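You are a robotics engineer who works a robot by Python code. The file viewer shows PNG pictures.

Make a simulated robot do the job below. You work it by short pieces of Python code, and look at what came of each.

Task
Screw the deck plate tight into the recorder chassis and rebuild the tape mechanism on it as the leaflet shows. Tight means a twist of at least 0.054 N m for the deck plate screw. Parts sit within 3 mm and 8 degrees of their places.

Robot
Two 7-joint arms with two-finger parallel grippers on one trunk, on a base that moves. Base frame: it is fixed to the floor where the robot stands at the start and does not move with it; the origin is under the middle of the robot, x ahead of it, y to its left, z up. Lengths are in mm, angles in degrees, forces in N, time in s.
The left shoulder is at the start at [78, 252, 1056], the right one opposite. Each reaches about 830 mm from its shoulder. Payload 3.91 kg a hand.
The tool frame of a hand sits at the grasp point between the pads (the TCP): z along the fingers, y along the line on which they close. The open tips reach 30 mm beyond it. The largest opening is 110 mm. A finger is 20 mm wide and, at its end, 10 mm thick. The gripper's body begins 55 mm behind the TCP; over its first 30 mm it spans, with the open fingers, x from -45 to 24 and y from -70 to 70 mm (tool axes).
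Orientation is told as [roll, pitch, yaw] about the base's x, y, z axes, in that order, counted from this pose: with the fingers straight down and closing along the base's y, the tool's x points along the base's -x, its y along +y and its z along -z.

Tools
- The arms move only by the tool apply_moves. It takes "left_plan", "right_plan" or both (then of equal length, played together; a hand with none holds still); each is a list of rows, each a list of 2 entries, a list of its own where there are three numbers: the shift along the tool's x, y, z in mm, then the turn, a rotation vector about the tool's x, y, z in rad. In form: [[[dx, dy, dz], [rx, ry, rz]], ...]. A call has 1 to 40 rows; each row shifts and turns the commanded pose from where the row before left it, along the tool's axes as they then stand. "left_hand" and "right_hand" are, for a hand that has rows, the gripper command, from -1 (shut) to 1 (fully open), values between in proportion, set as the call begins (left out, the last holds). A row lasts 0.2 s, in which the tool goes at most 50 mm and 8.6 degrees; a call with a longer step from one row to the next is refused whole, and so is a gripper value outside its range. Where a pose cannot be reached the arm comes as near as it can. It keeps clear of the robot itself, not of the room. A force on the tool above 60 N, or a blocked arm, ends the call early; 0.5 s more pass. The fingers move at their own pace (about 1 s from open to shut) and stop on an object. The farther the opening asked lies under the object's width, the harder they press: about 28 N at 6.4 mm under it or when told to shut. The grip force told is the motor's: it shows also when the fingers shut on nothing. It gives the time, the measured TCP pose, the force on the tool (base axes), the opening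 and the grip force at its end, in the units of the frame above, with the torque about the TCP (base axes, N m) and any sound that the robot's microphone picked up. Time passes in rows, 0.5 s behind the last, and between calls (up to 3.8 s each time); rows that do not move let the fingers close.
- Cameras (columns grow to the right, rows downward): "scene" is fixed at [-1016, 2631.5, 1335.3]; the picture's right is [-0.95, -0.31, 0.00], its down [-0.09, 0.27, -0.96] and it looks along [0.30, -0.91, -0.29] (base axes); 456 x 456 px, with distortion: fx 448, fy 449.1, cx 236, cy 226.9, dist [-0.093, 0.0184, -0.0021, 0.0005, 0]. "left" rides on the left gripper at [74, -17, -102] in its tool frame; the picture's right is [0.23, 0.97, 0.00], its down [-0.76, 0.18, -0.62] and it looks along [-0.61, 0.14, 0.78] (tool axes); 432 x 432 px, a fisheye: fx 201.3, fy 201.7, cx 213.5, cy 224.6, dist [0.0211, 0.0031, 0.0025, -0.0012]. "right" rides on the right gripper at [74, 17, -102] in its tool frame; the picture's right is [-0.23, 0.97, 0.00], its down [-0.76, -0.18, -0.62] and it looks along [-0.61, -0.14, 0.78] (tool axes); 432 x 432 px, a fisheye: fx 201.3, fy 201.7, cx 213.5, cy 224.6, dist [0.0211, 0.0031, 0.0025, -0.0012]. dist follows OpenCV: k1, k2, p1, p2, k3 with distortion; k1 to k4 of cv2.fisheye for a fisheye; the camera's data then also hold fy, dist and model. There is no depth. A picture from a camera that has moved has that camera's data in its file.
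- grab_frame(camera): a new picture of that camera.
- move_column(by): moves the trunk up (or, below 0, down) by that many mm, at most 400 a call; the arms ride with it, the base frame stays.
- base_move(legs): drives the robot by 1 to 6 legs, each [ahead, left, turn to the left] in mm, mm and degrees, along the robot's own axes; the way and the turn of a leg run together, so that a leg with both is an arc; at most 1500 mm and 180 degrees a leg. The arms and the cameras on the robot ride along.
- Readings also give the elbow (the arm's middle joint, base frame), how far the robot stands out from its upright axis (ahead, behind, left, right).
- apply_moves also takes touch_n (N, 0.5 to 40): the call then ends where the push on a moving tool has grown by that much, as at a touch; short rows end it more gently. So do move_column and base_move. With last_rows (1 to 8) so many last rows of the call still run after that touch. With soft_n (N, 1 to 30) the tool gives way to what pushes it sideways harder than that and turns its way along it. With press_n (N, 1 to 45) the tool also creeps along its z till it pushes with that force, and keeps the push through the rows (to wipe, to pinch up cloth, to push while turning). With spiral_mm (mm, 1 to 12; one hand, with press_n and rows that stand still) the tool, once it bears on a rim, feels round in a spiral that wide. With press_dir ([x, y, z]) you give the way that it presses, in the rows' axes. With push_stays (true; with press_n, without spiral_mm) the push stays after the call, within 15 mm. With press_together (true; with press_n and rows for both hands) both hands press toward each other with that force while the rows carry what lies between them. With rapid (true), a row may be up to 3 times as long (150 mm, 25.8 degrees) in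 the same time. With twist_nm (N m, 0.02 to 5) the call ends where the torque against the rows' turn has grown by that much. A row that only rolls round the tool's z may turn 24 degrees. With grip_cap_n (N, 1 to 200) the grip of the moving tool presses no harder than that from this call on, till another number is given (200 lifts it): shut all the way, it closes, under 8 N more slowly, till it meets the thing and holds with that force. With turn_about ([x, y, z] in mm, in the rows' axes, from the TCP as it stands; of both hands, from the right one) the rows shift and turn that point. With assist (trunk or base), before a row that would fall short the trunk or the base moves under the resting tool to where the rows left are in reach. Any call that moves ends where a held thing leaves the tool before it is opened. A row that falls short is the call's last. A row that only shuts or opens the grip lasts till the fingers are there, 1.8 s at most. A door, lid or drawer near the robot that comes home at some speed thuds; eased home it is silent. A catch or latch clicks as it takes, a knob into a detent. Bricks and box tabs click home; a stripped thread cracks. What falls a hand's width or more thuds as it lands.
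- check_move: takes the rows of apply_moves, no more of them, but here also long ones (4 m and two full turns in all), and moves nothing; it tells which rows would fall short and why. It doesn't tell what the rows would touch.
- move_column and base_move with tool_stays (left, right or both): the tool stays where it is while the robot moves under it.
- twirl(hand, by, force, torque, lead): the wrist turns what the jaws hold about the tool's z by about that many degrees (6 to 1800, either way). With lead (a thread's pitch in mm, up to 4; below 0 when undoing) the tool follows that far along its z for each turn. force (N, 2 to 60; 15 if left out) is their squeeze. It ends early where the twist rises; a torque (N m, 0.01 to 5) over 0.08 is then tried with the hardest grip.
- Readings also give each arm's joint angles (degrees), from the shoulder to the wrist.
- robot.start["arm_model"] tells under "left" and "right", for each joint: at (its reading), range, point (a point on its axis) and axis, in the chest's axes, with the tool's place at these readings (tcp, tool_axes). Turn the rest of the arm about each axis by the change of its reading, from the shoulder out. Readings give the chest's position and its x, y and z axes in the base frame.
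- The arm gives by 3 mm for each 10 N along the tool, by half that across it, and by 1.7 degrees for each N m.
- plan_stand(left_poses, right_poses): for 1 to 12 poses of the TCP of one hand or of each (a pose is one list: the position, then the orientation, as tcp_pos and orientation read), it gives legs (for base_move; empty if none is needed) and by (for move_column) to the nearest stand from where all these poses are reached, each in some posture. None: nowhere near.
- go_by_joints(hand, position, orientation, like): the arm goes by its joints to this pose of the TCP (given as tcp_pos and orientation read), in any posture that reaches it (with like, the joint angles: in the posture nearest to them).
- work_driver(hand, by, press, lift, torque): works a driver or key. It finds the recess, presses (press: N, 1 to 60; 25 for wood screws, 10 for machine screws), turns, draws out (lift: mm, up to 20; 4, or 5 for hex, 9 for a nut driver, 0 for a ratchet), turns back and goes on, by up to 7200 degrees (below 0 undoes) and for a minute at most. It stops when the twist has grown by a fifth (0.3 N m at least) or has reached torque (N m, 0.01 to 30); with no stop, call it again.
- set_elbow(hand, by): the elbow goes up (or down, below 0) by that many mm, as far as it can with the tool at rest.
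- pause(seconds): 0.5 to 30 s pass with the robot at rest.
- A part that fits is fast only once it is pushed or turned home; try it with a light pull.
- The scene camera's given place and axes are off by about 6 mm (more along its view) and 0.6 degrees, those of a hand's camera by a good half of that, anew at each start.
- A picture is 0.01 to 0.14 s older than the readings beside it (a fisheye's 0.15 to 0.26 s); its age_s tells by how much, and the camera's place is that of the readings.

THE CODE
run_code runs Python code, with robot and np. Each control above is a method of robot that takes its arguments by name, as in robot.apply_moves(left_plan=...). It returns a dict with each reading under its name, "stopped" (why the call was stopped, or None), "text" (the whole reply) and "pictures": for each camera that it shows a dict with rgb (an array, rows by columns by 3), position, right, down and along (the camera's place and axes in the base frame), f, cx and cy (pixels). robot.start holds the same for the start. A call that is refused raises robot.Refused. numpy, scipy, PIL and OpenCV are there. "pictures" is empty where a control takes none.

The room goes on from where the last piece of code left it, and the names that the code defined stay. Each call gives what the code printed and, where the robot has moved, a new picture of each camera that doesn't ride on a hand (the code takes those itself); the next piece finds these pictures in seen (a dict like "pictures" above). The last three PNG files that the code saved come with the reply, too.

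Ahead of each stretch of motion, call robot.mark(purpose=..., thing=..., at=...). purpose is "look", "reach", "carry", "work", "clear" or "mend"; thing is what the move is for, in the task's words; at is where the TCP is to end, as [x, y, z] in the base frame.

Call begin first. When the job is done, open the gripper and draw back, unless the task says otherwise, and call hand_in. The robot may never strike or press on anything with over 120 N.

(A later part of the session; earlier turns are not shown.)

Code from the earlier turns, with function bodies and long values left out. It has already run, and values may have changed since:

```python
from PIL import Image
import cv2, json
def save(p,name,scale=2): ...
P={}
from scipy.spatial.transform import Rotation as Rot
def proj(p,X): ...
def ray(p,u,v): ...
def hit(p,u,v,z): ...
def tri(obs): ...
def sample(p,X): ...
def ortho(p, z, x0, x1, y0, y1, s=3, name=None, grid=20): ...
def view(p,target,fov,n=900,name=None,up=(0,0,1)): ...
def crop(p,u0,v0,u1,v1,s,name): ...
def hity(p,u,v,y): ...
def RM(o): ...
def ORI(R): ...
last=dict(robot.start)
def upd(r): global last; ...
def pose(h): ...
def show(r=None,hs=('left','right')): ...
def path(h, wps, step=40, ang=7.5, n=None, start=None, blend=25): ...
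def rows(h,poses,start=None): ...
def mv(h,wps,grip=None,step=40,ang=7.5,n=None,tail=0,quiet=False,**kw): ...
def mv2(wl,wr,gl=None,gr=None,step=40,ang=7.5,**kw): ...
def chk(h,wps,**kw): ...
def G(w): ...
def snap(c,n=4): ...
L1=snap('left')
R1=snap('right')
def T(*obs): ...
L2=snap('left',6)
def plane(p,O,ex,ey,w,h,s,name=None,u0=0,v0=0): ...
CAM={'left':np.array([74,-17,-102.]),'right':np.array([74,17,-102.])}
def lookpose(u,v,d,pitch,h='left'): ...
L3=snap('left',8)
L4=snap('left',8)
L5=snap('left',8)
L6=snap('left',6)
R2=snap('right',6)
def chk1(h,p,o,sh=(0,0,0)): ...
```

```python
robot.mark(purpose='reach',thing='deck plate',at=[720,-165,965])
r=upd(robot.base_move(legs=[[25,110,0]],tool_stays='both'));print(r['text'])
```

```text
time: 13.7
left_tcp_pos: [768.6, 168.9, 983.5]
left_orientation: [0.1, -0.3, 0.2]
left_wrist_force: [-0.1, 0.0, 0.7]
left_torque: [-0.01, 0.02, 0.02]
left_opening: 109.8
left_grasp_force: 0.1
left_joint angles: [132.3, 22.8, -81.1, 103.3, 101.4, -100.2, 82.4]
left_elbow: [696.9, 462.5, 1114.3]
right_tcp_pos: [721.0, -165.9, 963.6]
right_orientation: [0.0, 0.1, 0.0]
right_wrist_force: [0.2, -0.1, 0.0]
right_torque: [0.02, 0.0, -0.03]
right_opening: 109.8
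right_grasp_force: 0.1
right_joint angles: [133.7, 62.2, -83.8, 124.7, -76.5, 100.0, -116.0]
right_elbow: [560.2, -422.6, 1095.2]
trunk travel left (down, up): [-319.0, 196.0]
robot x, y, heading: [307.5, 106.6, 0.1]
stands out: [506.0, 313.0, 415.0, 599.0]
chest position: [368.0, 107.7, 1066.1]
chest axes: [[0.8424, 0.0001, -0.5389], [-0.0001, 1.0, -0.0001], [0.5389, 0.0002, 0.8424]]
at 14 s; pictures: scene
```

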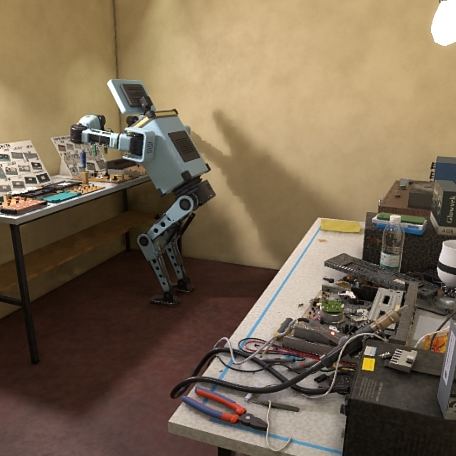

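```python
R2b=snap('right',6)
robot.mark(purpose='reach',thing='deck plate',at=[690,-420,945])
r=mv('right',[([705,-290,950],[0,0,0])],grip=G(70));print(last['right_elbow'],last['stands out'])
R3=snap('right',6)
r=mv('right',[([690,-420,945],[0,0,0])]);print(last['right_elbow'],last['stands out'],last['right_joint angles'])
R4=snap('right',6)
save(R3,'a.png');save(R4,'b.png')
ortho(R4,820,530,900,-640,-330,s=3.6,name='c.png');
```

```text
t 14.9 stopped: None
  right [702.0, -289.6, 950.1] [0.1, 0.1, 0.0] F [0.4, -0.5, 0.1] T [0.0, 0.0, -0.01] open 69.7 grip 0.0
[459.9, -467.9, 1070.4] [506.0, 313.0, 415.0, 646.0]
t 16.2 stopped: None
  right [692.2, -419.6, 946.4] [0.1, 0.1, 0.1] F [-0.4, 0.4, -0.8] T [0.01, 0.05, -0.01] open 69.7 grip 0.0
[397.5, -479.3, 1063.9] [507.0, 313.0, 415.0, 646.0] [125.4, 93.0, -78.8, 108.9, -85.3, 103.3, -163.5]
at 16 s; pictures: scene, a.png, b.png, c.png
```

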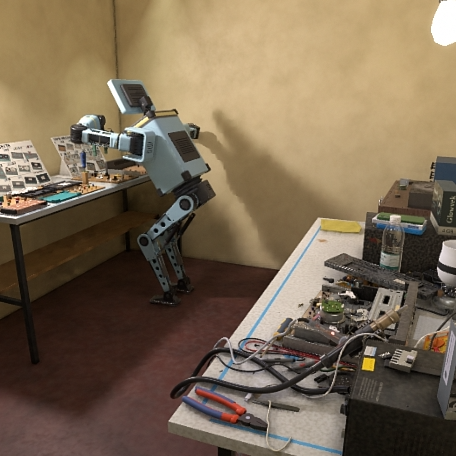

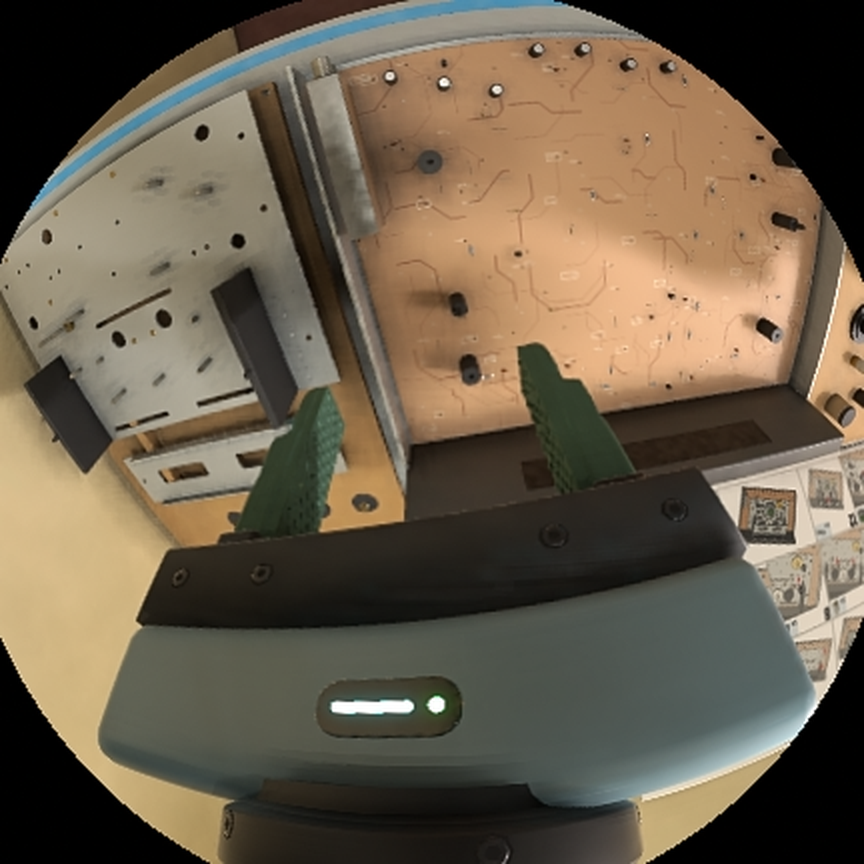

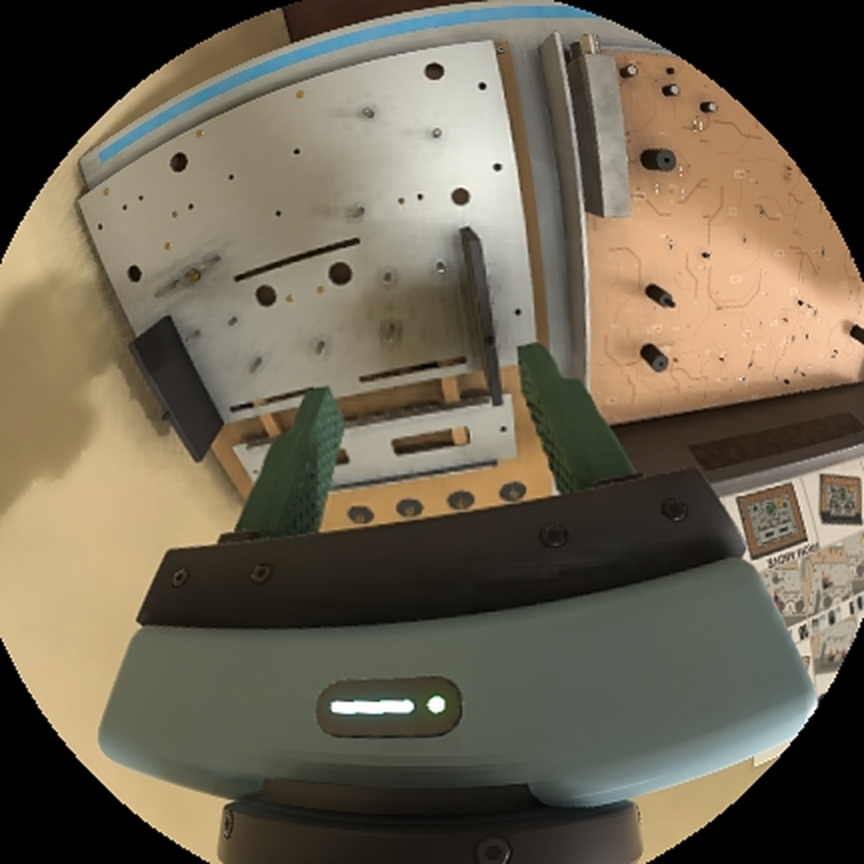

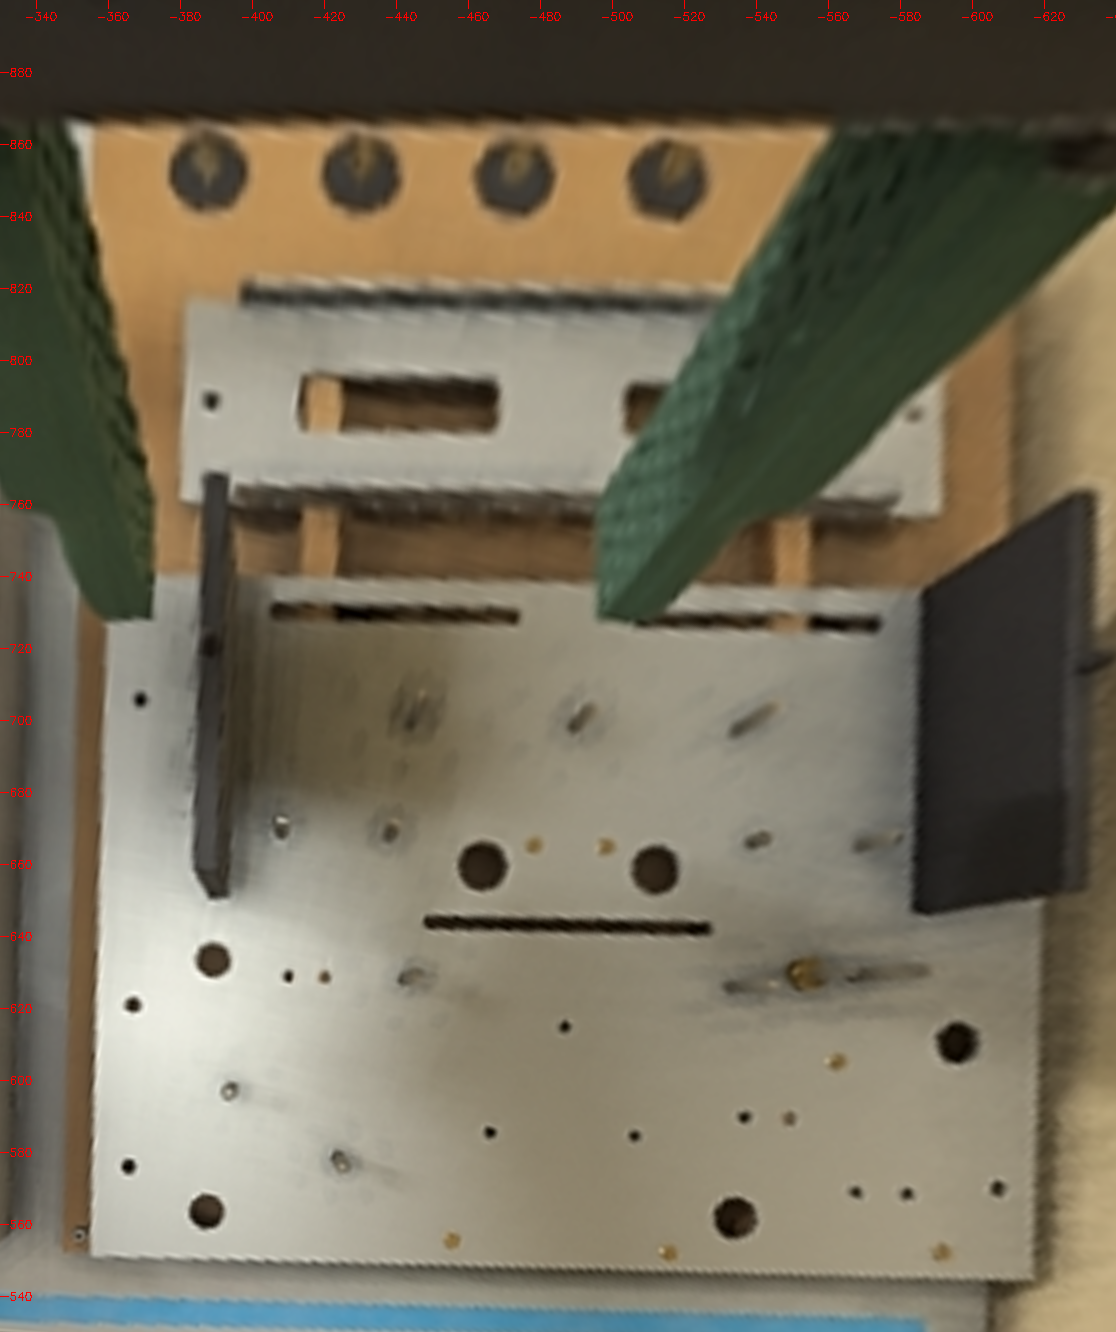

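```python
def overlay(p,pts,box,s,name,lines=()):
    u0,v0,u1,v1=box
    im=cv2.resize(np.asarray(p['rgb']).astype(np.uint8)[v0:v1,u0:u1],None,fx=s,fy=s,interpolation=cv2.INTER_CUBIC)
    im=(255*(im/255.)**0.75).astype(np.uint8)
    f=lambda X:((proj(p,X)-[u0,v0]+.5)*s-.5)
    for X in pts:
        q=f(X)[0]; cv2.circle(im,tuple(int(round(a)) for a in q),2,(255,0,0),-1)
    for A,B in lines:
        q=f(np.linspace(A,B,12)); cv2.polylines(im,[(q*16).round().astype(np.int32)],False,(255,0,0),1,cv2.LINE_AA,4)
    if name: Image.fromarray(im).save(name)
    return im
def fingers(p,w):
    t,R=p['tcp'];L=[]
    for sg in(1,-1):
        c=[t+R@np.array([x,sg*y,30.]) for x,y in[(10,w/2),(10,w/2+10),(-10,w/2+10),(-10,w/2)]]
        L+=[(c[i],c[(i+1)%4]) for i in range(4)]+[(c[i],c[i]-R[:,2]*30) for i in(0,1,3)]
    return L
a=overlay(R4,[],(115,155,330,260),6,None,fingers(R4,69.7))
b=overlay(R2,[],(115,155,330,260),6,None,fingers(R2,109.8))
Image.fromarray(np.vstack([a,b])).save('a.png')
overlay(L6,[],(100,155,335,260),6,'b.png',fingers(L6,109.8));
print(R4['position'],R4['tcp'][0]+R4['tcp'][1]@CAM['right'])
```

```text
[ 618.6 -404.2 1047.4] [ 618.34894032 -402.90691831 1048.55851413]
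at 16 s; pictures: a.png, b.png
```

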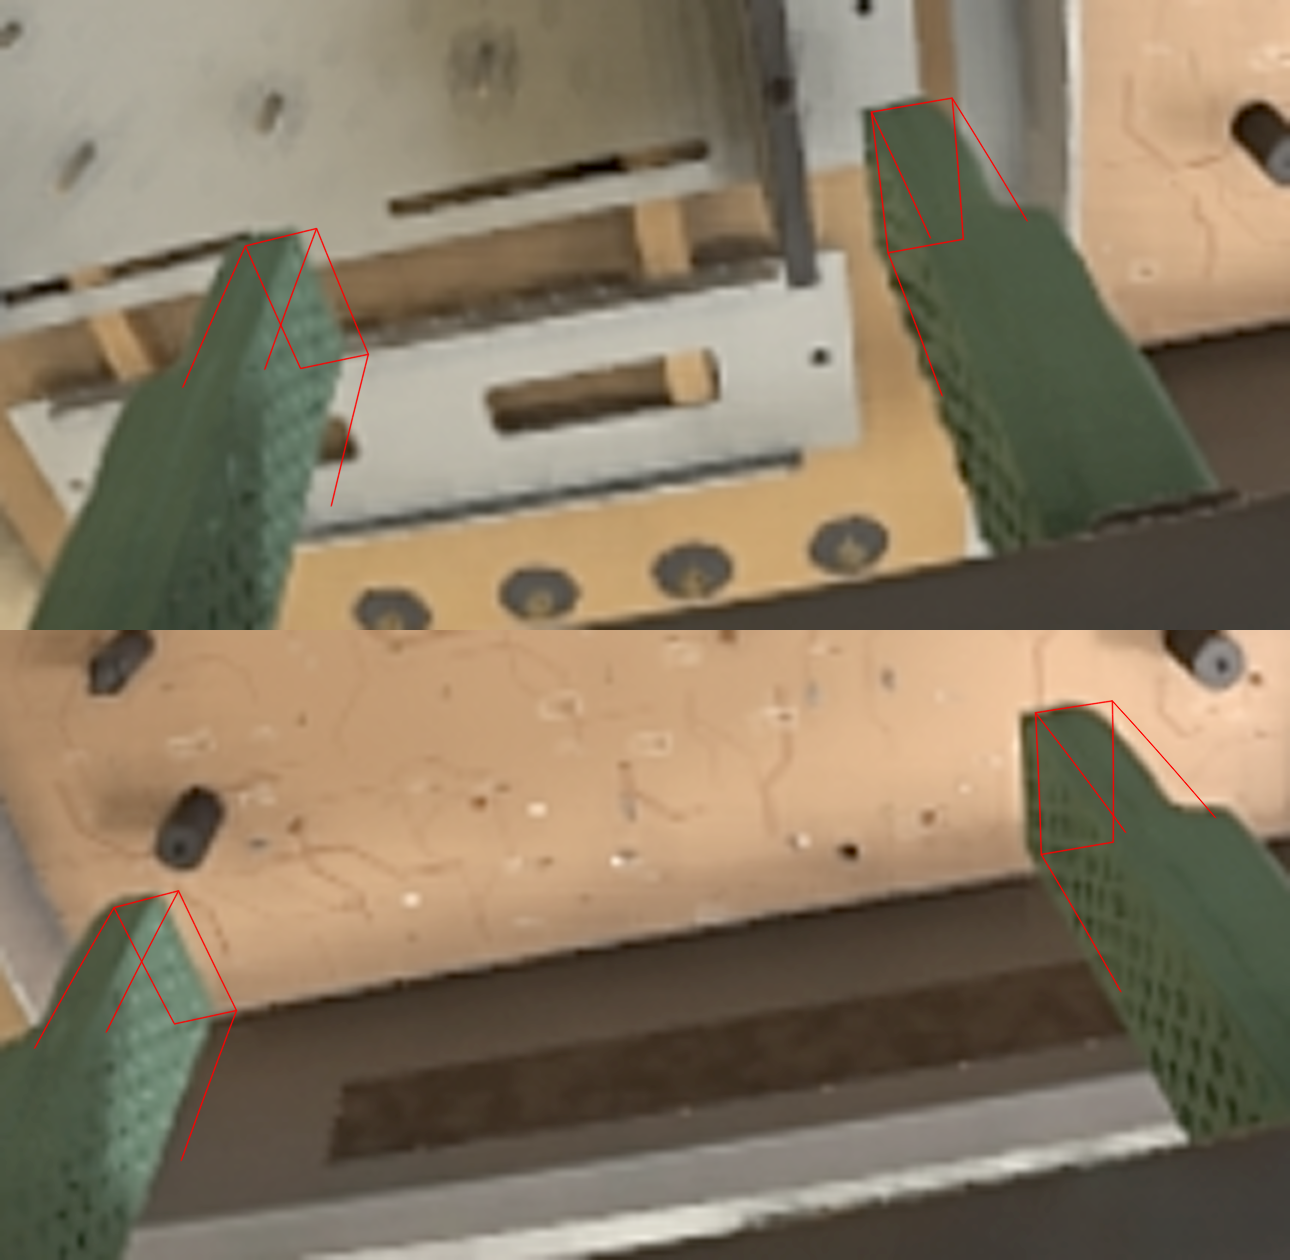

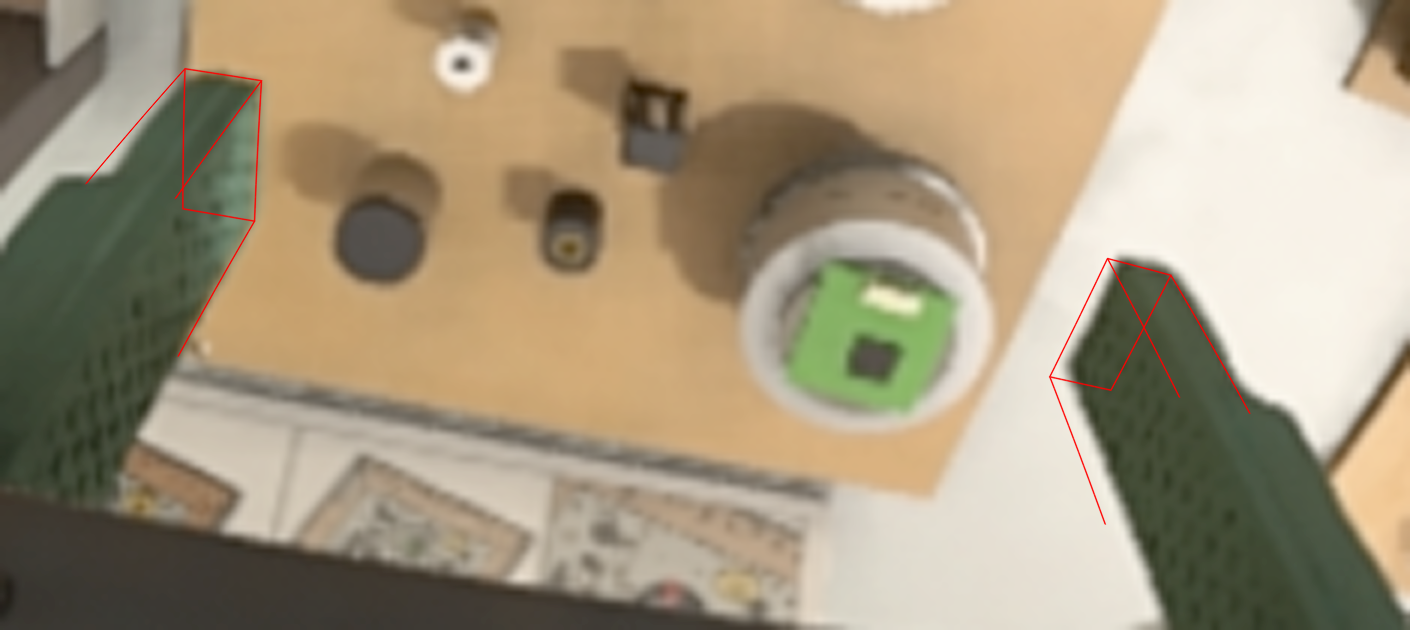

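```python
for i in range(3):
    r=robot.grab_frame(camera='right'); p=r['pictures']['right']
    print({k:v for k,v in r.items() if k not in('pictures',)}); print(p['position'],p['right'],p['down'],p['along'])
for n,p in dict(R2=R2,R2b=R2b,R3=R3,R4=R4,R1=R1).items():
    t,R=p['tcp']; print(n,(R.T@(p['position']-t)).round(2),(R.T@np.array([p['right'],p['down'],p['along']]).T).T.round(4).tolist())
for n,p in dict(L1=L1,L2=L2,L3=L3,L4=L4,L5=L5,L6=L6).items():
    t,R=p['tcp']; print(n,(R.T@(p['position']-t)).round(2),(R.T@np.array([p['right'],p['down'],p['along']]).T).T.round(4).tolist())
```

```text
{'stopped': None, 'text': 'taken', 'taken': ''}
[ 618.6 -404.2 1047.4] [0.2266 0.974  0.0029] [ 0.762  -0.1791  0.6224] [ 0.6067 -0.1388 -0.7827]
{'stopped': None, 'text': 'taken', 'taken': ''}
[ 618.6 -404.2 1047.4] [0.2266 0.974  0.0029] [ 0.762  -0.1791  0.6224] [ 0.6067 -0.1388 -0.7827]
{'stopped': None, 'text': 'taken', 'taken': ''}
[ 618.6 -404.2 1047.4] [0.2266 0.974  0.0029] [ 0.762  -0.1791  0.6224] [ 0.6067 -0.1388 -0.7827]
R2 [  73.28   15.5  -100.57] [[-0.2283, 0.9736, 0.0001], [-0.7609, -0.1783, -0.6238], [-0.6074, -0.1424, 0.7815]]
R2b [  75.08   16.1  -102.57] [[-0.2272, 0.9739, 0.001], [-0.761, -0.177, -0.6241], [-0.6076, -0.1426, 0.7813]]
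R3 [  73.78   15.58 -101.04] [[-0.2272, 0.9739, -0.0018], [-0.7594, -0.1784, -0.6256], [-0.6096, -0.1408, 0.7801]]
R4 [  73.75   15.7  -100.84] [[-0.2283, 0.9736, -0.0016], [-0.7606, -0.1793, -0.624], [-0.6078, -0.1412, 0.7814]]
R1 [  72.68   16.9  -100.77] [[-0.2287, 0.9735, 0.0013], [-0.7609, -0.1779, -0.624], [-0.6073, -0.1437, 0.7814]]
L1 [  72.33  -19.35 -101.67] [[0.2277, 0.9738, -0.002], [-0.7609, 0.1766, -0.6244], [-0.6076, 0.1437, 0.7811]]
L2 [  74.49  -16.74 -101.44] [[0.228, 0.9737, 0.0006], [-0.7604, 0.1785, -0.6245], [-0.6081, 0.142, 0.7811]]
L3 [  74.64  -16.91 -102.53] [[0.227, 0.9739, 0.0005], [-0.7616, 0.1779, -0.6233], [-0.6071, 0.141, 0.782]]
L4 [  74.42  -16.35 -101.35] [[0.2264, 0.974, -0.0014], [-0.7617, 0.1763, -0.6236], [-0.607, 0.1423, 0.7818]]
L5 [  74.56  -17.5  -101.65] [[0.2261, 0.9741, -0.0012], [-0.7624, 0.1761, -0.6226], [-0.6063, 0.1418, 0.7826]]
L6 [  73.6   -17.19 -102.32] [[0.2282, 0.9736, 0.0013], [-0.7604, 0.179, -0.6242], [-0.6081, 0.1415, 0.7812]]
at 16 s; pictures: none, as the robot has not moved
```

```python
from scipy.optimize import least_squares
from scipy import ndimage as ndi
def gray(im): return np.asarray(im,np.float32)@np.array([.3,.55,.15],np.float32)
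def patch(p,X,half,s=6,ex=(-1,0,0),ey=(0,-1,0),g=True):
    n=int(round(half*s)); a=np.arange(-n,n+1)/s
    Y=np.asarray(X,float)+a[:,None,None]*np.array(ex,float)+a[None,:,None]*np.array(ey,float)
    uv=proj(p,Y.reshape(-1,3)).reshape(Y.shape[:2]+(2,))
    if g:
        if 'g' not in p: p['g']=ndi.spline_filter(gray(p['rgb']),3)
        return ndi.map_coordinates(p['g'],[uv[...,1],uv[...,0]],order=3,prefilter=False,mode='nearest').astype(np.float32),Y
    return sample(p,Y),Y
def blob(p,X,rad,dark=True,marg=2.0,it=2,**kw):
    X=np.array(X,float)
    for k in range(it):
        g,Y=patch(p,X,rad+marg+(1.5 if k==0 else 0),**kw)
        rr=np.linalg.norm(Y-X,axis=-1); ring=(rr>rad+marg-.8+(1.5 if k==0 else 0))&(rr<rad+marg+(1.5 if k==0 else 0))
        bg=np.median(g[ring]); d=(bg-g) if dark else (g-bg)
        d[rr>rad+marg+(1 if k==0 else -.3)]=0
        top=np.percentile(d[rr<rad+(1.5 if k==0 else 0)],97 if rad<3 else 50) if (k or rad>=3) else d.max()
        if top<6: return None
        w=np.clip((d/top-.25)/.4,0,1); lab,n=ndi.label(w>0)
        if n==0: return None
        i=1+np.argmax(ndi.sum(w,lab,range(1,n+1))); w=w*(lab==i)
        X=(Y*w[...,None]).sum((0,1))/w.sum(); ar=w.sum()/36
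    return X,2*np.sqrt(ar/np.pi),top
MN={'right':np.array([[-0.2280,0.9737,0],[-0.7607,-0.1782,-0.6241],[-0.6077,-0.1423,0.7813]]).T,
    'left':np.array([[0.2280,0.9737,0],[-0.7607,0.1782,-0.6241],[-0.6077,0.1423,0.7813]]).T}
for h in MN:
    U,_,Vt=np.linalg.svd(MN[h]);MN[h]=U@Vt
MOUNT={'right':np.zeros(6),'left':np.zeros(6)}
def axes(p):
    U,_,Vt=np.linalg.svd(np.array([p['right'],p['down'],p['along']]).T);return U@Vt
def prep(p,h):
    if 'raw' not in p:
        A=axes(p);R=A@MN[h].T;t=p['position']-R@CAM[h]
        if p.get('tcp') is not None:
            t2,R2_=p['tcp']; t=(t+t2)/2; R=R@Rot.from_rotvec(Rot.from_matrix(R.T@R2_).as_rotvec()/2).as_matrix()
        p['raw']=(t,R);p['h']=h;p['d']=np.zeros(6)
    return setpose(p)
def campose(p,d,m):
    t,R=p['raw'];h=p['h']
    t=t+d[:3];R=Rot.from_rotvec(np.radians(d[3:])).as_matrix()@R
    A=R@Rot.from_rotvec(np.radians(m[3:])).as_matrix()@MN[h]
    return t,R,t+R@(CAM[h]+m[:3]),A
def setpose(p,d=None,m=None,copy=False):
    if copy:p=dict(p)
    if d is not None:p['d']=np.array(d)
    t,R,c,A=campose(p,p['d'],MOUNT[p['h']] if m is None else m)
    p['tcp']=(t,R);p['position']=c;p['right'],p['down'],p['along']=A.T;return p
V=dict(R0=P['right'],R1=R1,R2=R2,R2b=R2b,R3=R3,R4=R4,L0=P['left'],L1=L1,L2=L2,L3=L3,L4=L4,L5=L5,L6=L6)
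R0=np.diag([-1.,1,-1])
for n,p in V.items(): prep(p,'right' if n[0]=='R' else 'left')
# heights by triangulating a few blobs
def tb(X,rad,vs,dark=True,n=3):
    X=np.array(X,float)
    for _ in range(n):
        ob=[]
        for v in vs:
            b=blob(V[v],X,rad,dark)
            if b is not None: ob.append((V[v],*proj(V[v],b[0])[0]))
        X,e=tri(ob)
    print(X.round(1),e,round(b[1],1));return X
def at(v,x,y,z0,z): 
    p=V[v];return hit(p,*proj(p,[x,y,z0])[0],z)
for x,y in[(644,-59),(683,-226),(722,-126),(794,-121),(569,-244)]: tb(at('R2',x,y,820,802),2,['R2','R3','R2b']+(['R4'] if y<-200 else []))
for x,y,r_ in[(563.5,-387,5),(633.5,-389,5),(659.5,-464,7),(658.5,-512,7),(562,-534,6)]: tb([x,y,820],r_,['R4','R3','R1'])
```

```text
[643.6 -51.9 802.6] [0.3, 0.0, 0.29] 4.3
[ 685.5 -230.1  806.5] [0.65, 0.77, 0.37, 1.52] 4.5
[ 727.5 -123.3  803.3] [0.19, 0.3, 0.23] 4.2
[ 803.9 -118.7  802.6] [0.41, 0.64, 0.28] 4.3
[ 565.9 -249.1  807.2] [1.3, 0.55, 0.62, 1.85] 4.8
[ 561.2 -386.8  817.8] [1.32, 0.98, 0.36] 9.8
[ 631.7 -388.7  817.7] [1.6, 0.85, 0.77] 9.9
[ 658.1 -464.2  818. ] [1.58, 0.8, 0.95] 13.6
[ 656.8 -512.4  818.8] [1.59, 0.84, 0.87] 13.6
[ 559.4 -535.6  817.6] [1.25, 1.16, 0.51] 11.8
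at 16 s; pictures: none, as the robot has not moved
```

```python
def visible(p,X,tips=True):
    uv=proj(p,X)[0]
    if np.hypot(uv[0]-p['cx'],uv[1]-p['cy'])>222 or min(uv)<6 or max(uv)>425: return False
    t,R=p['tcp']; d=R.T@(np.asarray(X)-p['position'])
    return -d[0]/d[2]<1.0 and d[2]>0
def match(pa,pb,X,half=7,srch=4,s=3,thr=.8,Xb=None,**kw):
    Xb=X if Xb is None else Xb
    if not visible(pb,Xb): return None
    a,_=patch(pa,X,half,s); b,Y=patch(pb,Xb,half+srch,s,**kw)
    da=np.linalg.norm(X-pa['position'])/201;db=np.linalg.norm(Xb-pb['position'])/201
    sg=.6*np.sqrt(abs(da*da-db*db))*s
    if sg>.3:
        if da<db:a=cv2.GaussianBlur(a,(0,0),sg)
        else:b=cv2.GaussianBlur(b,(0,0),sg)
    a=a-cv2.GaussianBlur(a,(0,0),3*s);b=b-cv2.GaussianBlur(b,(0,0),3*s)
    c=cv2.matchTemplate(b,a,cv2.TM_CCOEFF_NORMED);i,j=np.unravel_index(c.argmax(),c.shape)
    if c[i,j]<thr or min(i,j)<1 or max(i,j)>c.shape[0]-2: return None
    gx=np.array([c[i+1,j]-c[i-1,j],c[i,j+1]-c[i,j-1]])/2
    H=np.array([[c[i+1,j]-2*c[i,j]+c[i-1,j],(c[i+1,j+1]+c[i-1,j-1]-c[i+1,j-1]-c[i-1,j+1])/4],[0,c[i,j+1]-2*c[i,j]+c[i,j-1]]]);H[1,0]=H[0,1]
    e=np.linalg.eigvalsh(-H)
    if e[0]<=0 or e[0]/e[1]<.15: return None
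    o=np.array([i,j])-np.linalg.solve(H,gx)-(c.shape[0]-1)/2
    Xm=Xb+(o[0]*(Y[1,0]-Y[0,0])+o[1]*(Y[0,1]-Y[0,0]))
    return proj(pb,Xm)[0]
def corners(p,z,x0,x1,y0,y1,n=90,md=11,excl=()):
    s=3;g=gray(ortho(p,z,x0,x1,y0,y1,s,grid=0));g=cv2.GaussianBlur(g,(0,0),1.5)
    c=cv2.goodFeaturesToTrack(g,n*2,.001,md*s,blockSize=15)[:,0]
    out=[]
    for u,v in c:
        X=np.array([x1-(v+.5)/s,y1-(u+.5)/s,z])
        if all(np.hypot(X[0]-a,X[1]-b)>r for a,b,r in excl): out.append(X)
    return out[:n]
PT={};OB=[]
ex=[(628,-24,24),(673,-26,24),(762,-27,24),(621,-275,24),(711,-279,24),(757,-279,24),(800,-45,45),(800,-310,40)]
for i,X in enumerate(corners(R2,803,600,803,-300,0,excl=ex)):
    ob=[('R2',proj(R2,X)[0])]
    for v in['R2b','R3','R4','R1','R0','L1','L6']:
        m=match(R2,V[v],X,thr=.72)
        if m is not None: ob.append((v,m))
    if len(ob)>2:
        PT['f%d'%i]=X; OB+=[(v,'f%d'%i,m) for v,m in ob]
print(len(PT),{v:sum(o[0]==v for o in OB) for v in V})
PH=dict(sFL=(576,-365.5,1.9),sRL=(706,-368.5,1.9),sFR=(570,-607,1.9),lL=(621,-367,2),b1=(563.5,-387,5),b2=(633.5,-389,5),b3=(659.5,-464,7),b4=(658.5,-512,7),b5=(562,-534,6),b6=(610.5,-596,6),
 e1=(629,-410,1.5),e2=(629,-420,1.5),d1=(615,-487,1.5),d2=(585.5,-466,1.5),d3=(584.5,-506,1.5),a1=(590,-537,1.5),a2=(589.5,-549,1.5),m1=(569,-567.5,1.5),m2=(568.5,-582,1.5))
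for k,(x,y,r_) in PH.items():
    X=blob(R4,at('R4',x,y,820,818),r_)[0];ob=[]
    for v in['R4','R3','R2','R2b','R1','R0','L0']:
        if v=='R4': ob.append((v,proj(R4,X)[0]));continue
        if r_<3 and v not in('R3','R2','R2b'):continue
        m=match(R4,V[v],X,half=r_+3,thr=.8)
        if m is not None: ob.append((v,m))
    print(k,X.round(1),[o[0] for o in ob])
    PT['p_'+k]=X;OB+=[(v,'p_'+k,m) for v,m in ob]
```

```text
69 {'R0': 14, 'R1': 34, 'R2': 69, 'R2b': 63, 'R3': 61, 'R4': 39, 'L0': 0, 'L1': 28, 'L2': 0, 'L3': 0, 'L4': 0, 'L5': 0, 'L6': 6}
sFL [ 575.3 -364.9  818. ] ['R4', 'R3', 'R2', 'R2b']
sRL [ 706.4 -368.2  818. ] ['R4', 'R3', 'R2', 'R2b']
sFR [ 569.1 -609.2  818. ] ['R4']
lL [ 620.7 -366.1  818. ] ['R4', 'R3', 'R2', 'R2b']
b1 [ 562.6 -386.8  818. ] ['R4', 'R3', 'R2', 'R2b', 'R1']
b2 [ 633.3 -388.7  818. ] ['R4', 'R3', 'R2', 'R2b', 'R1', 'R0']
b3 [ 659.7 -464.3  818. ] ['R4', 'R3', 'R2', 'R2b', 'R1']
b4 [ 658.6 -513.   818. ] ['R4', 'R3', 'R2', 'R2b', 'R1']
b5 [ 560.8 -535.2  818. ] ['R4', 'R3', 'R1', 'R0']
b6 [ 610.1 -597.9  818. ] ['R4', 'R3', 'R1', 'R0']
e1 [ 628.7 -409.8  818. ] ['R4', 'R3', 'R2', 'R2b']
e2 [ 628.5 -420.   818. ] ['R4', 'R3', 'R2', 'R2b']
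d1 [ 614.5 -487.4  818. ] ['R4', 'R3', 'R2', 'R2b']
d2 [ 584.9 -466.5  818. ] ['R4', 'R3', 'R2', 'R2b']
d3 [ 583.9 -507.   818. ] ['R4', 'R3']
a1 [ 589.1 -537.9  818. ] ['R4', 'R3']
a2 [ 588.7 -550.6  818. ] ['R4', 'R3']
m1 [ 568.  -569.3  818. ] ['R4', 'R3']
m2 [ 567.6 -583.7  818. ] ['R4', 'R3']
at 16 s; pictures: none, as the robot has not moved
```

```python
from scipy.sparse import lil_matrix
PL={'f':803.,'p':818.}   # plane heights by name prefix
def BA(extra=None,sp=.5,so=.06,verbose=True):
    vs=sorted({o[0] for o in OB});ks=sorted({o[1] for o in OB});pls=sorted(PL)
    vi={v:12+6*i for i,v in enumerate(vs)};n=12+6*len(vs);pi={k:n+i for i,k in enumerate(pls)};n+=len(pls);ki={}
    for k in ks: ki[k]=n;n+=2 if k[0] in PL else 3
    x=np.zeros(n);x[:6]=MOUNT['right'];x[6:12]=MOUNT['left']
    for v in vs:x[vi[v]:vi[v]+6]=V[v]['d']
    for k in pls:x[pi[k]]=PL[k]
    for k in ks:
        m=2 if k[0] in PL else 3;x[ki[k]:ki[k]+m]=PT[k][:m]
    by={v:[o for o in OB if o[0]==v] for v in vs}
    idx={v:np.array([[ki[o[1]],ki[o[1]]+1,pi[o[1][0]] if o[1][0] in PL else ki[o[1]]+2] for o in by[v]]) for v in vs}
    uv={v:np.array([o[2] for o in by[v]]) for v in vs}
    mi=lambda v:0 if V[v]['h']=='right' else 6
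    def rv(x,v):
        q=setpose(V[v],x[vi[v]:vi[v]+6],x[mi(v):mi(v)+6],copy=True)
        return ((proj(q,x[idx[v]])-uv[v])/.2).ravel()
    pw=np.array([2,2,2,.3,.3,.3]*2+[sp,sp,sp,so,so,so]*len(vs))
    for it in range(8):
        H=np.zeros((n,n));g=np.zeros(n)
        for v in vs:
            r0=rv(x,v);J=np.zeros((len(r0),n))
            for j in list(range(mi(v),mi(v)+6))+list(range(vi[v],vi[v]+6)):
                y=x.copy();y[j]+=1e-3;J[:,j]=(rv(y,v)-r0)/1e-3
            q=setpose(V[v],x[vi[v]:vi[v]+6],x[mi(v):mi(v)+6],copy=True);X=x[idx[v]];u0=proj(q,X)
            for a in range(3):
                dd=(proj(q,X+np.eye(3)[a]*1e-3)-u0)/1e-3/.2
                for b in range(2):J[np.arange(len(X))*2+b,idx[v][:,a]]+=dd[:,b]
            e=np.repeat(np.linalg.norm(r0.reshape(-1,2),axis=1),2);w=1/(1+(e/(2 if it>1 else 8))**2)
            H+=J.T@(J*w[:,None]);g+=J.T@(r0*w)
        m=len(pw);H[:m,:m]+=np.diag(1/pw**2);g[:m]+=x[:m]/pw**2
        if extra:
            r0=extra(x[:6],x[6:12]);J=np.array([(extra(*(x[:12]+1e-3*e).reshape(2,6))-r0)/1e-3 for e in np.eye(12)]).T
            H[:12,:12]+=J.T@J;g[:12]+=J.T@r0
        x-=np.linalg.solve(H+1e-6*np.eye(n),g)
    C=np.sqrt(np.diag(np.linalg.inv(H+1e-6*np.eye(n))))
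    MOUNT['right']=x[:6].copy();MOUNT['left']=x[6:12].copy()
    for v in vs:V[v]['d']=x[vi[v]:vi[v]+6].copy()
    for v in V:setpose(V[v])
    for k in pls:PL[k]=x[pi[k]]
    for k in ks:PT[k]=np.r_[x[ki[k]:ki[k]+2],PL[k[0]]] if k[0] in PL else x[ki[k]:ki[k]+3].copy()
    print('mountR',x[:6].round(2),C[:6].round(2));print('mountL',x[6:12].round(2),C[6:12].round(2));print({k:(round(PL[k],2),round(C[pi[k]],2)) for k in pls})
    if verbose:
        for v in vs:print(v,len(by[v]),'med px',round(float(np.median(np.linalg.norm(rv(x,v).reshape(-1,2),axis=1))*.2),2),V[v]['d'].round(2))
BA()
```

```text
mountR [ 0.14 -0.37 -0.18 -0.22 -0.12 -0.26] [1.57 1.53 1.55 0.06 0.06 0.08]
mountL [-0.15  0.36  0.33  0.07  0.19  0.26] [1.57 1.53 1.55 0.15 0.18 0.12]
{'f': (np.float64(806.74), np.float64(1.6)), 'p': (np.float64(818.67), np.float64(1.62))}
L1 28 med px 0.18 [-0.31  0.2  -0.03 -0.    0.02 -0.01]
L6 6 med px 0.16 [ 0.32 -0.18  0.01  0.   -0.01  0.  ]
R0 17 med px 0.23 [-0.22 -0.37  0.18 -0.08  0.02 -0.02]
R1 40 med px 0.25 [-0.21  0.28  0.97 -0.05  0.    0.01]
R2 80 med px 0.1 [ 0.34 -0.76 -1.24  0.   -0.03  0.03]
R2b 74 med px 0.08 [-0.2  -0.95  0.02  0.02 -0.03  0.02]
R3 79 med px 0.1 [ 0.98  0.77  0.29  0.07 -0.01  0.  ]
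R4 58 med px 0.1 [-0.7   1.01 -0.2   0.04  0.04 -0.02]
at 16 s; pictures: none, as the robot has not moved
```

```python
def tiles(items,half,s,name,cols=4,gam=.6,circ=None):
    ims=[]
    for v,X in items:
        p=V[v] if isinstance(v,str) else v
        im,_=patch(p,X,half,s,g=False); im=(255*(im/255.)**gam).astype(np.uint8).copy(); c=im.shape[0]//2
        for k in range(-int(half//5),int(half//5)+1):
            a=int(c+k*5*s);cv2.line(im,(a,0),(a,6),(255,0,0),1);cv2.line(im,(0,a),(6,a),(255,0,0),1)
        cv2.circle(im,(c,c),1,(255,0,0),-1)
        for r_ in (circ or []): cv2.circle(im,(c*16,c*16),int(r_*s*16),(255,0,0),1,cv2.LINE_AA,4)
        cv2.putText(im,(v if isinstance(v,str) else '')+' %.1f %.1f %.1f'%tuple(X),(8,im.shape[0]-6),0,.42,(0,0,255),1);ims.append(im)
    while len(ims)%cols:ims.append(ims[0]*0)
    Image.fromarray(np.vstack([np.hstack(ims[i:i+cols]) for i in range(0,len(ims),cols)])).save(name)
post={}
for k,(x,y),vs in[('FR',(621,-272.5),['R2','R2b','R3','R4']),('RR',(756,-276),['R2','R2b','R3','R4']),('RL',(761.5,-27.5),['R2','R2b','R3']),('FL',(627.5,-24),['R2','R2b'])]:
    X=at('R2',x,y,820,825);ob=[]
    for v in vs:
        b=blob(V[v],X,1.5,marg=2.5);print(k,v,b)
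        if b: ob.append((V[v],*proj(V[v],b[0])[0]))
    post[k]=X
    if k!='FL':print(tri(ob))
tiles([(v,post[k]) for k in['FR','RR','RL'] for v in['R2','R2b','R3','R4']],14,12,'a.png')
```

```text
FR R2 (array([ 622.35567483, -269.65857291,  824.99999496]), np.float32(2.999574), np.float32(65.337074))
FR R2b (array([ 622.6488589 , -269.70663307,  824.99992602]), np.float32(3.0118148), np.float32(44.92185))
FR R3 (array([ 622.58432666, -268.61492906,  825.00001599]), np.float32(2.9342284), np.float32(42.62671))
FR R4 (array([ 622.66039799, -267.70770636,  825.00005673]), np.float32(3.0357957), np.float32(68.83585))
(array([ 622.65688923, -268.74919197,  826.81022255]), [0.11, 0.18, 0.1, 0.06])
RR R2 (array([ 754.25585435, -272.43823649,  824.99995118]), np.float32(3.4191968), np.float32(24.315334))
RR R2b (array([ 754.17760805, -272.54301752,  824.99990575]), np.float32(3.524394), np.float32(26.37615))
RR R3 (array([ 754.38275697, -271.43851892,  824.99999596]), np.float32(3.1792037), np.float32(41.635647))
RR R4 (array([ 754.54456208, -270.27539535,  825.0001039 ]), np.float32(3.1741712), np.float32(59.47409))
(array([ 753.31038868, -271.46491459,  827.00331826]), [0.08, 0.07, 0.03, 0.01])
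RL R2 (array([759.00634251, -28.67360153, 825.00005231]), np.float32(3.2705646), np.float32(72.80049))
RL R2b (array([759.15146465, -28.83671623, 825.00001553]), np.float32(3.3086548), np.float32(76.38995))
RL R3 (array([759.1023854 , -28.29993537, 825.00006922]), np.float32(3.6649256), np.float32(92.78285))
(array([758.6842714 , -29.15891733, 825.80353929]), [0.1, 0.12, 0.04])
FL R2 (array([627.41560759, -26.1101381 , 825.00000817]), np.float32(2.9588773), np.float32(64.6613))
FL R2b (array([627.63630984, -26.15415851, 825.00000705]), np.float32(2.961485), np.float32(57.865177))
at 16 s; pictures: a.png
```

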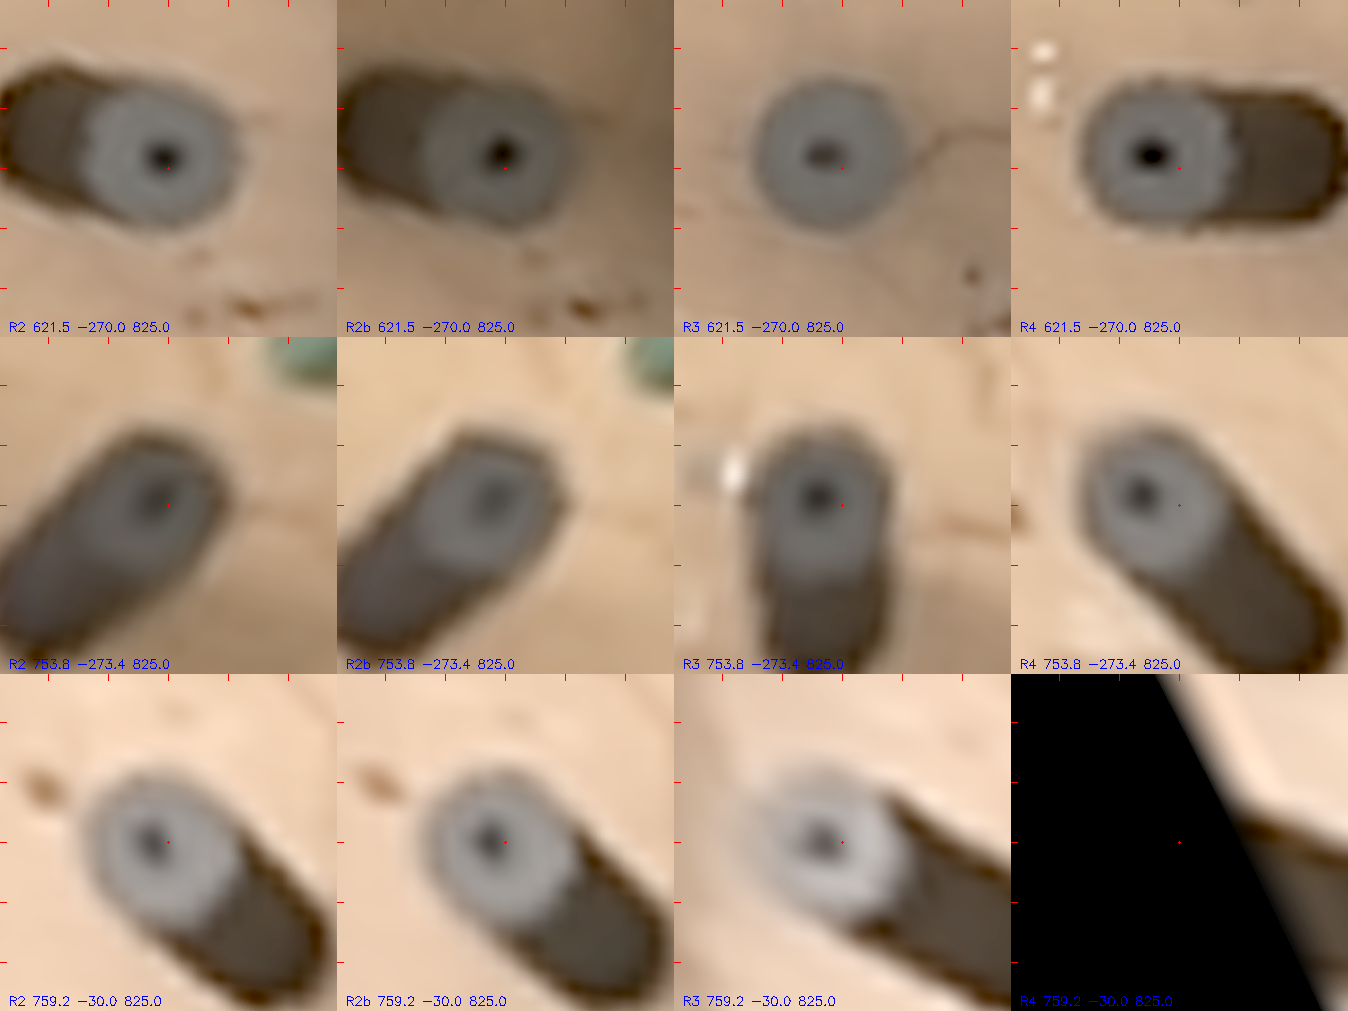

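```python
PL['q']=826.8
for k,vs in[('FR',['R2','R2b','R3','R4']),('RR',['R2','R2b','R3','R4']),('RL',['R2','R2b','R3']),('FL',['R2','R2b'])]:
    for v in vs:
        b=blob(V[v],post[k],1.5,marg=2.5);OB.append((v,'q'+k,proj(V[v],b[0])[0]))
    PT['q'+k]=b[0]
BA(verbose=False)
for k in PT:
    if k[0] in 'pq':print(k,PT[k].round(2))
def fit2(A,B):
    A=np.array(A)[:,:2];B=np.array(B)[:,:2];a=A-A.mean(0);b=B-B.mean(0)
    th=np.arctan2((a[:,0]*b[:,1]-a[:,1]*b[:,0]).sum(),(a*b).sum());R=Rot.from_euler('z',th).as_matrix()[:2,:2]
    t=B.mean(0)-R@A.mean(0);return np.degrees(th),R,t,(A@R.T+t-B).round(2)
th,R2d,t2d,res=fit2([PT['p_s'+k] for k in['FL','RL','FR']],[PT['q'+k] for k in['FL','RL','FR']]);print(th,t2d,res)
lL=np.r_[R2d@PT['p_lL'][:2]+t2d,826.8];print(lL)
tiles([(v,lL) for v in['R2','R2b','R3','L1']]+[(v,[708.3,-270.6,826.8]) for v in['R2','R2b','R3','R4']],14,12,'a.png')
# bracket
T((R4,466,229),(R3,246,268));T((R4,497,403),(R3,277,428))
view(R4,[690,-390,850],40,900,'b.png',up=(1,0,0));view(R3,[690,-390,850],40,900,'c.png',up=(1,0,0));
```

```text
mountR [ 0.14 -0.39 -0.17 -0.22 -0.12 -0.26] [1.57 1.53 1.55 0.06 0.06 0.08]
mountL [-0.15  0.37  0.33  0.07  0.19  0.27] [1.57 1.53 1.55 0.15 0.18 0.12]
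{'f': (np.float64(806.73), np.float64(1.6)), 'p': (np.float64(818.65), np.float64(1.62)), 'q': (np.float64(826.82), np.float64(1.61))}
p_sFL [ 574.8  -363.44  818.65]
p_sRL [ 705.59 -366.21  818.65]
p_sFR [ 569.86 -606.32  818.65]
p_lL [ 620.06 -364.46  818.65]
p_b1 [ 562.3  -385.4   818.65]
p_b2 [ 632.76 -386.9   818.65]
p_b3 [ 659.42 -462.22  818.65]
p_b4 [ 658.38 -510.63  818.65]
p_b5 [ 561.31 -533.01  818.65]
p_b6 [ 610.54 -594.85  818.65]
p_e1 [ 628.18 -408.09  818.65]
p_e2 [ 628.05 -418.28  818.65]
p_d1 [ 614.62 -485.66  818.65]
p_d2 [ 584.82 -464.79  818.65]
p_d3 [ 584.02 -505.08  818.65]
p_a1 [ 589.38 -535.75  818.65]
p_a2 [ 589.15 -548.16  818.65]
p_m1 [ 568.64 -566.89  818.65]
p_m2 [ 568.12 -581.15  818.65]
qFR [ 622.63 -268.73  826.82]
qRR [ 753.37 -271.47  826.82]
qRL [758.19 -29.75 826.82]
qFL [627.66 -27.05 826.82]
-0.050346501865366065 [ 53.1351888  337.35528059] [[-0.04  0.46]
 [ 0.21  0.28]
 [-0.17 -0.74]]
[672.8720311  -27.65360411 826.8       ]
[ 651.1 -387.4  820. ] [0.4, 0.4]
[ 740.2 -390.1  861.9] [0.56, 0.56]
at 16 s; pictures: a.png, b.png, c.png
```

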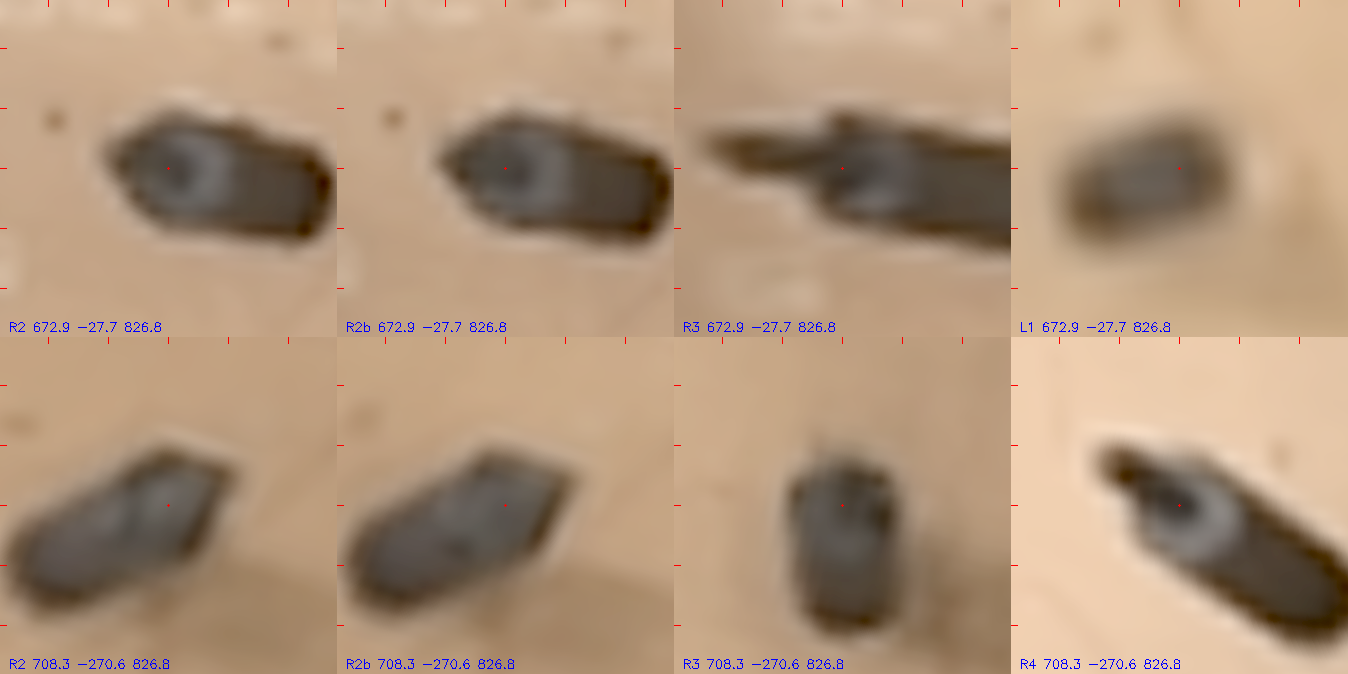

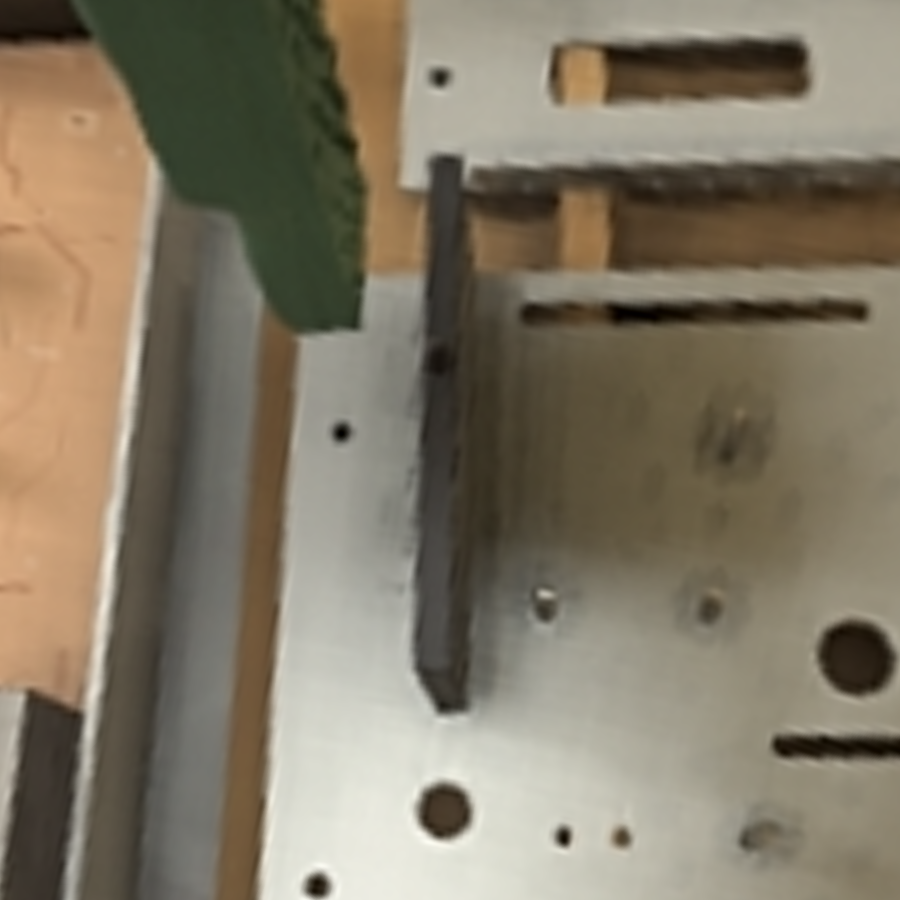

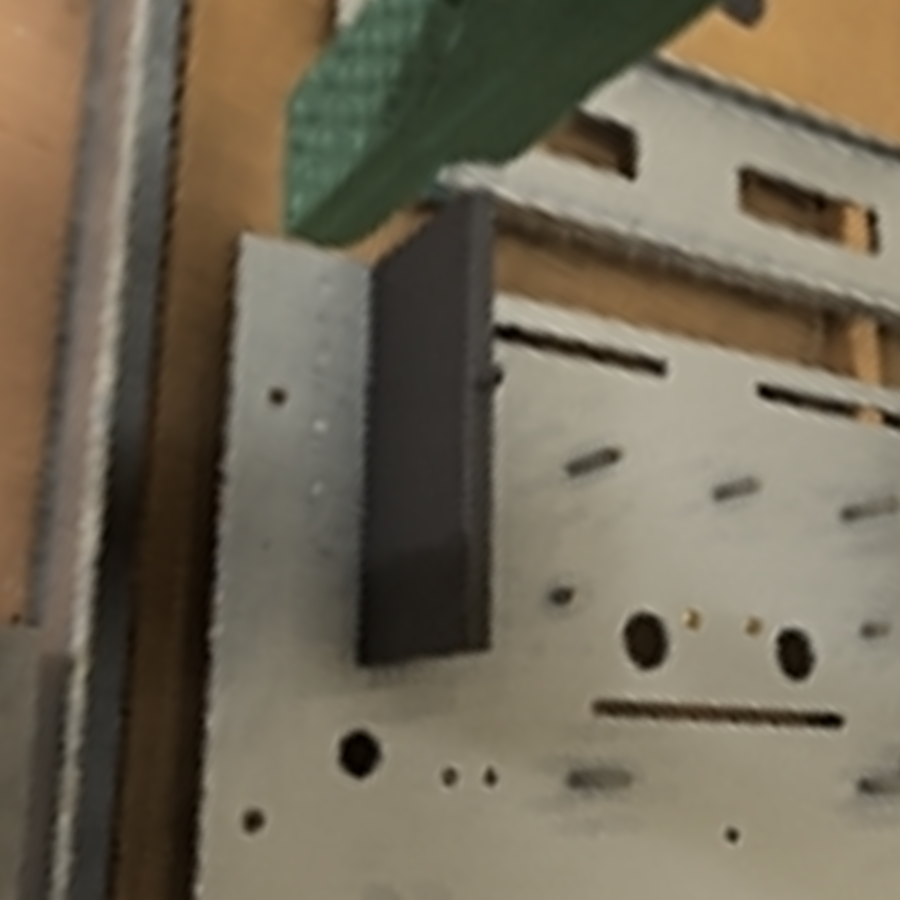

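```python
tiles([(v,[668,-398,818.7]) for v in['R4','R3']]+[(v,[668,-398,862]) for v in['R4','R3']],25,12,'a.png',cols=2,gam=.8)
```

```text
at 16 s; pictures: a.png
```

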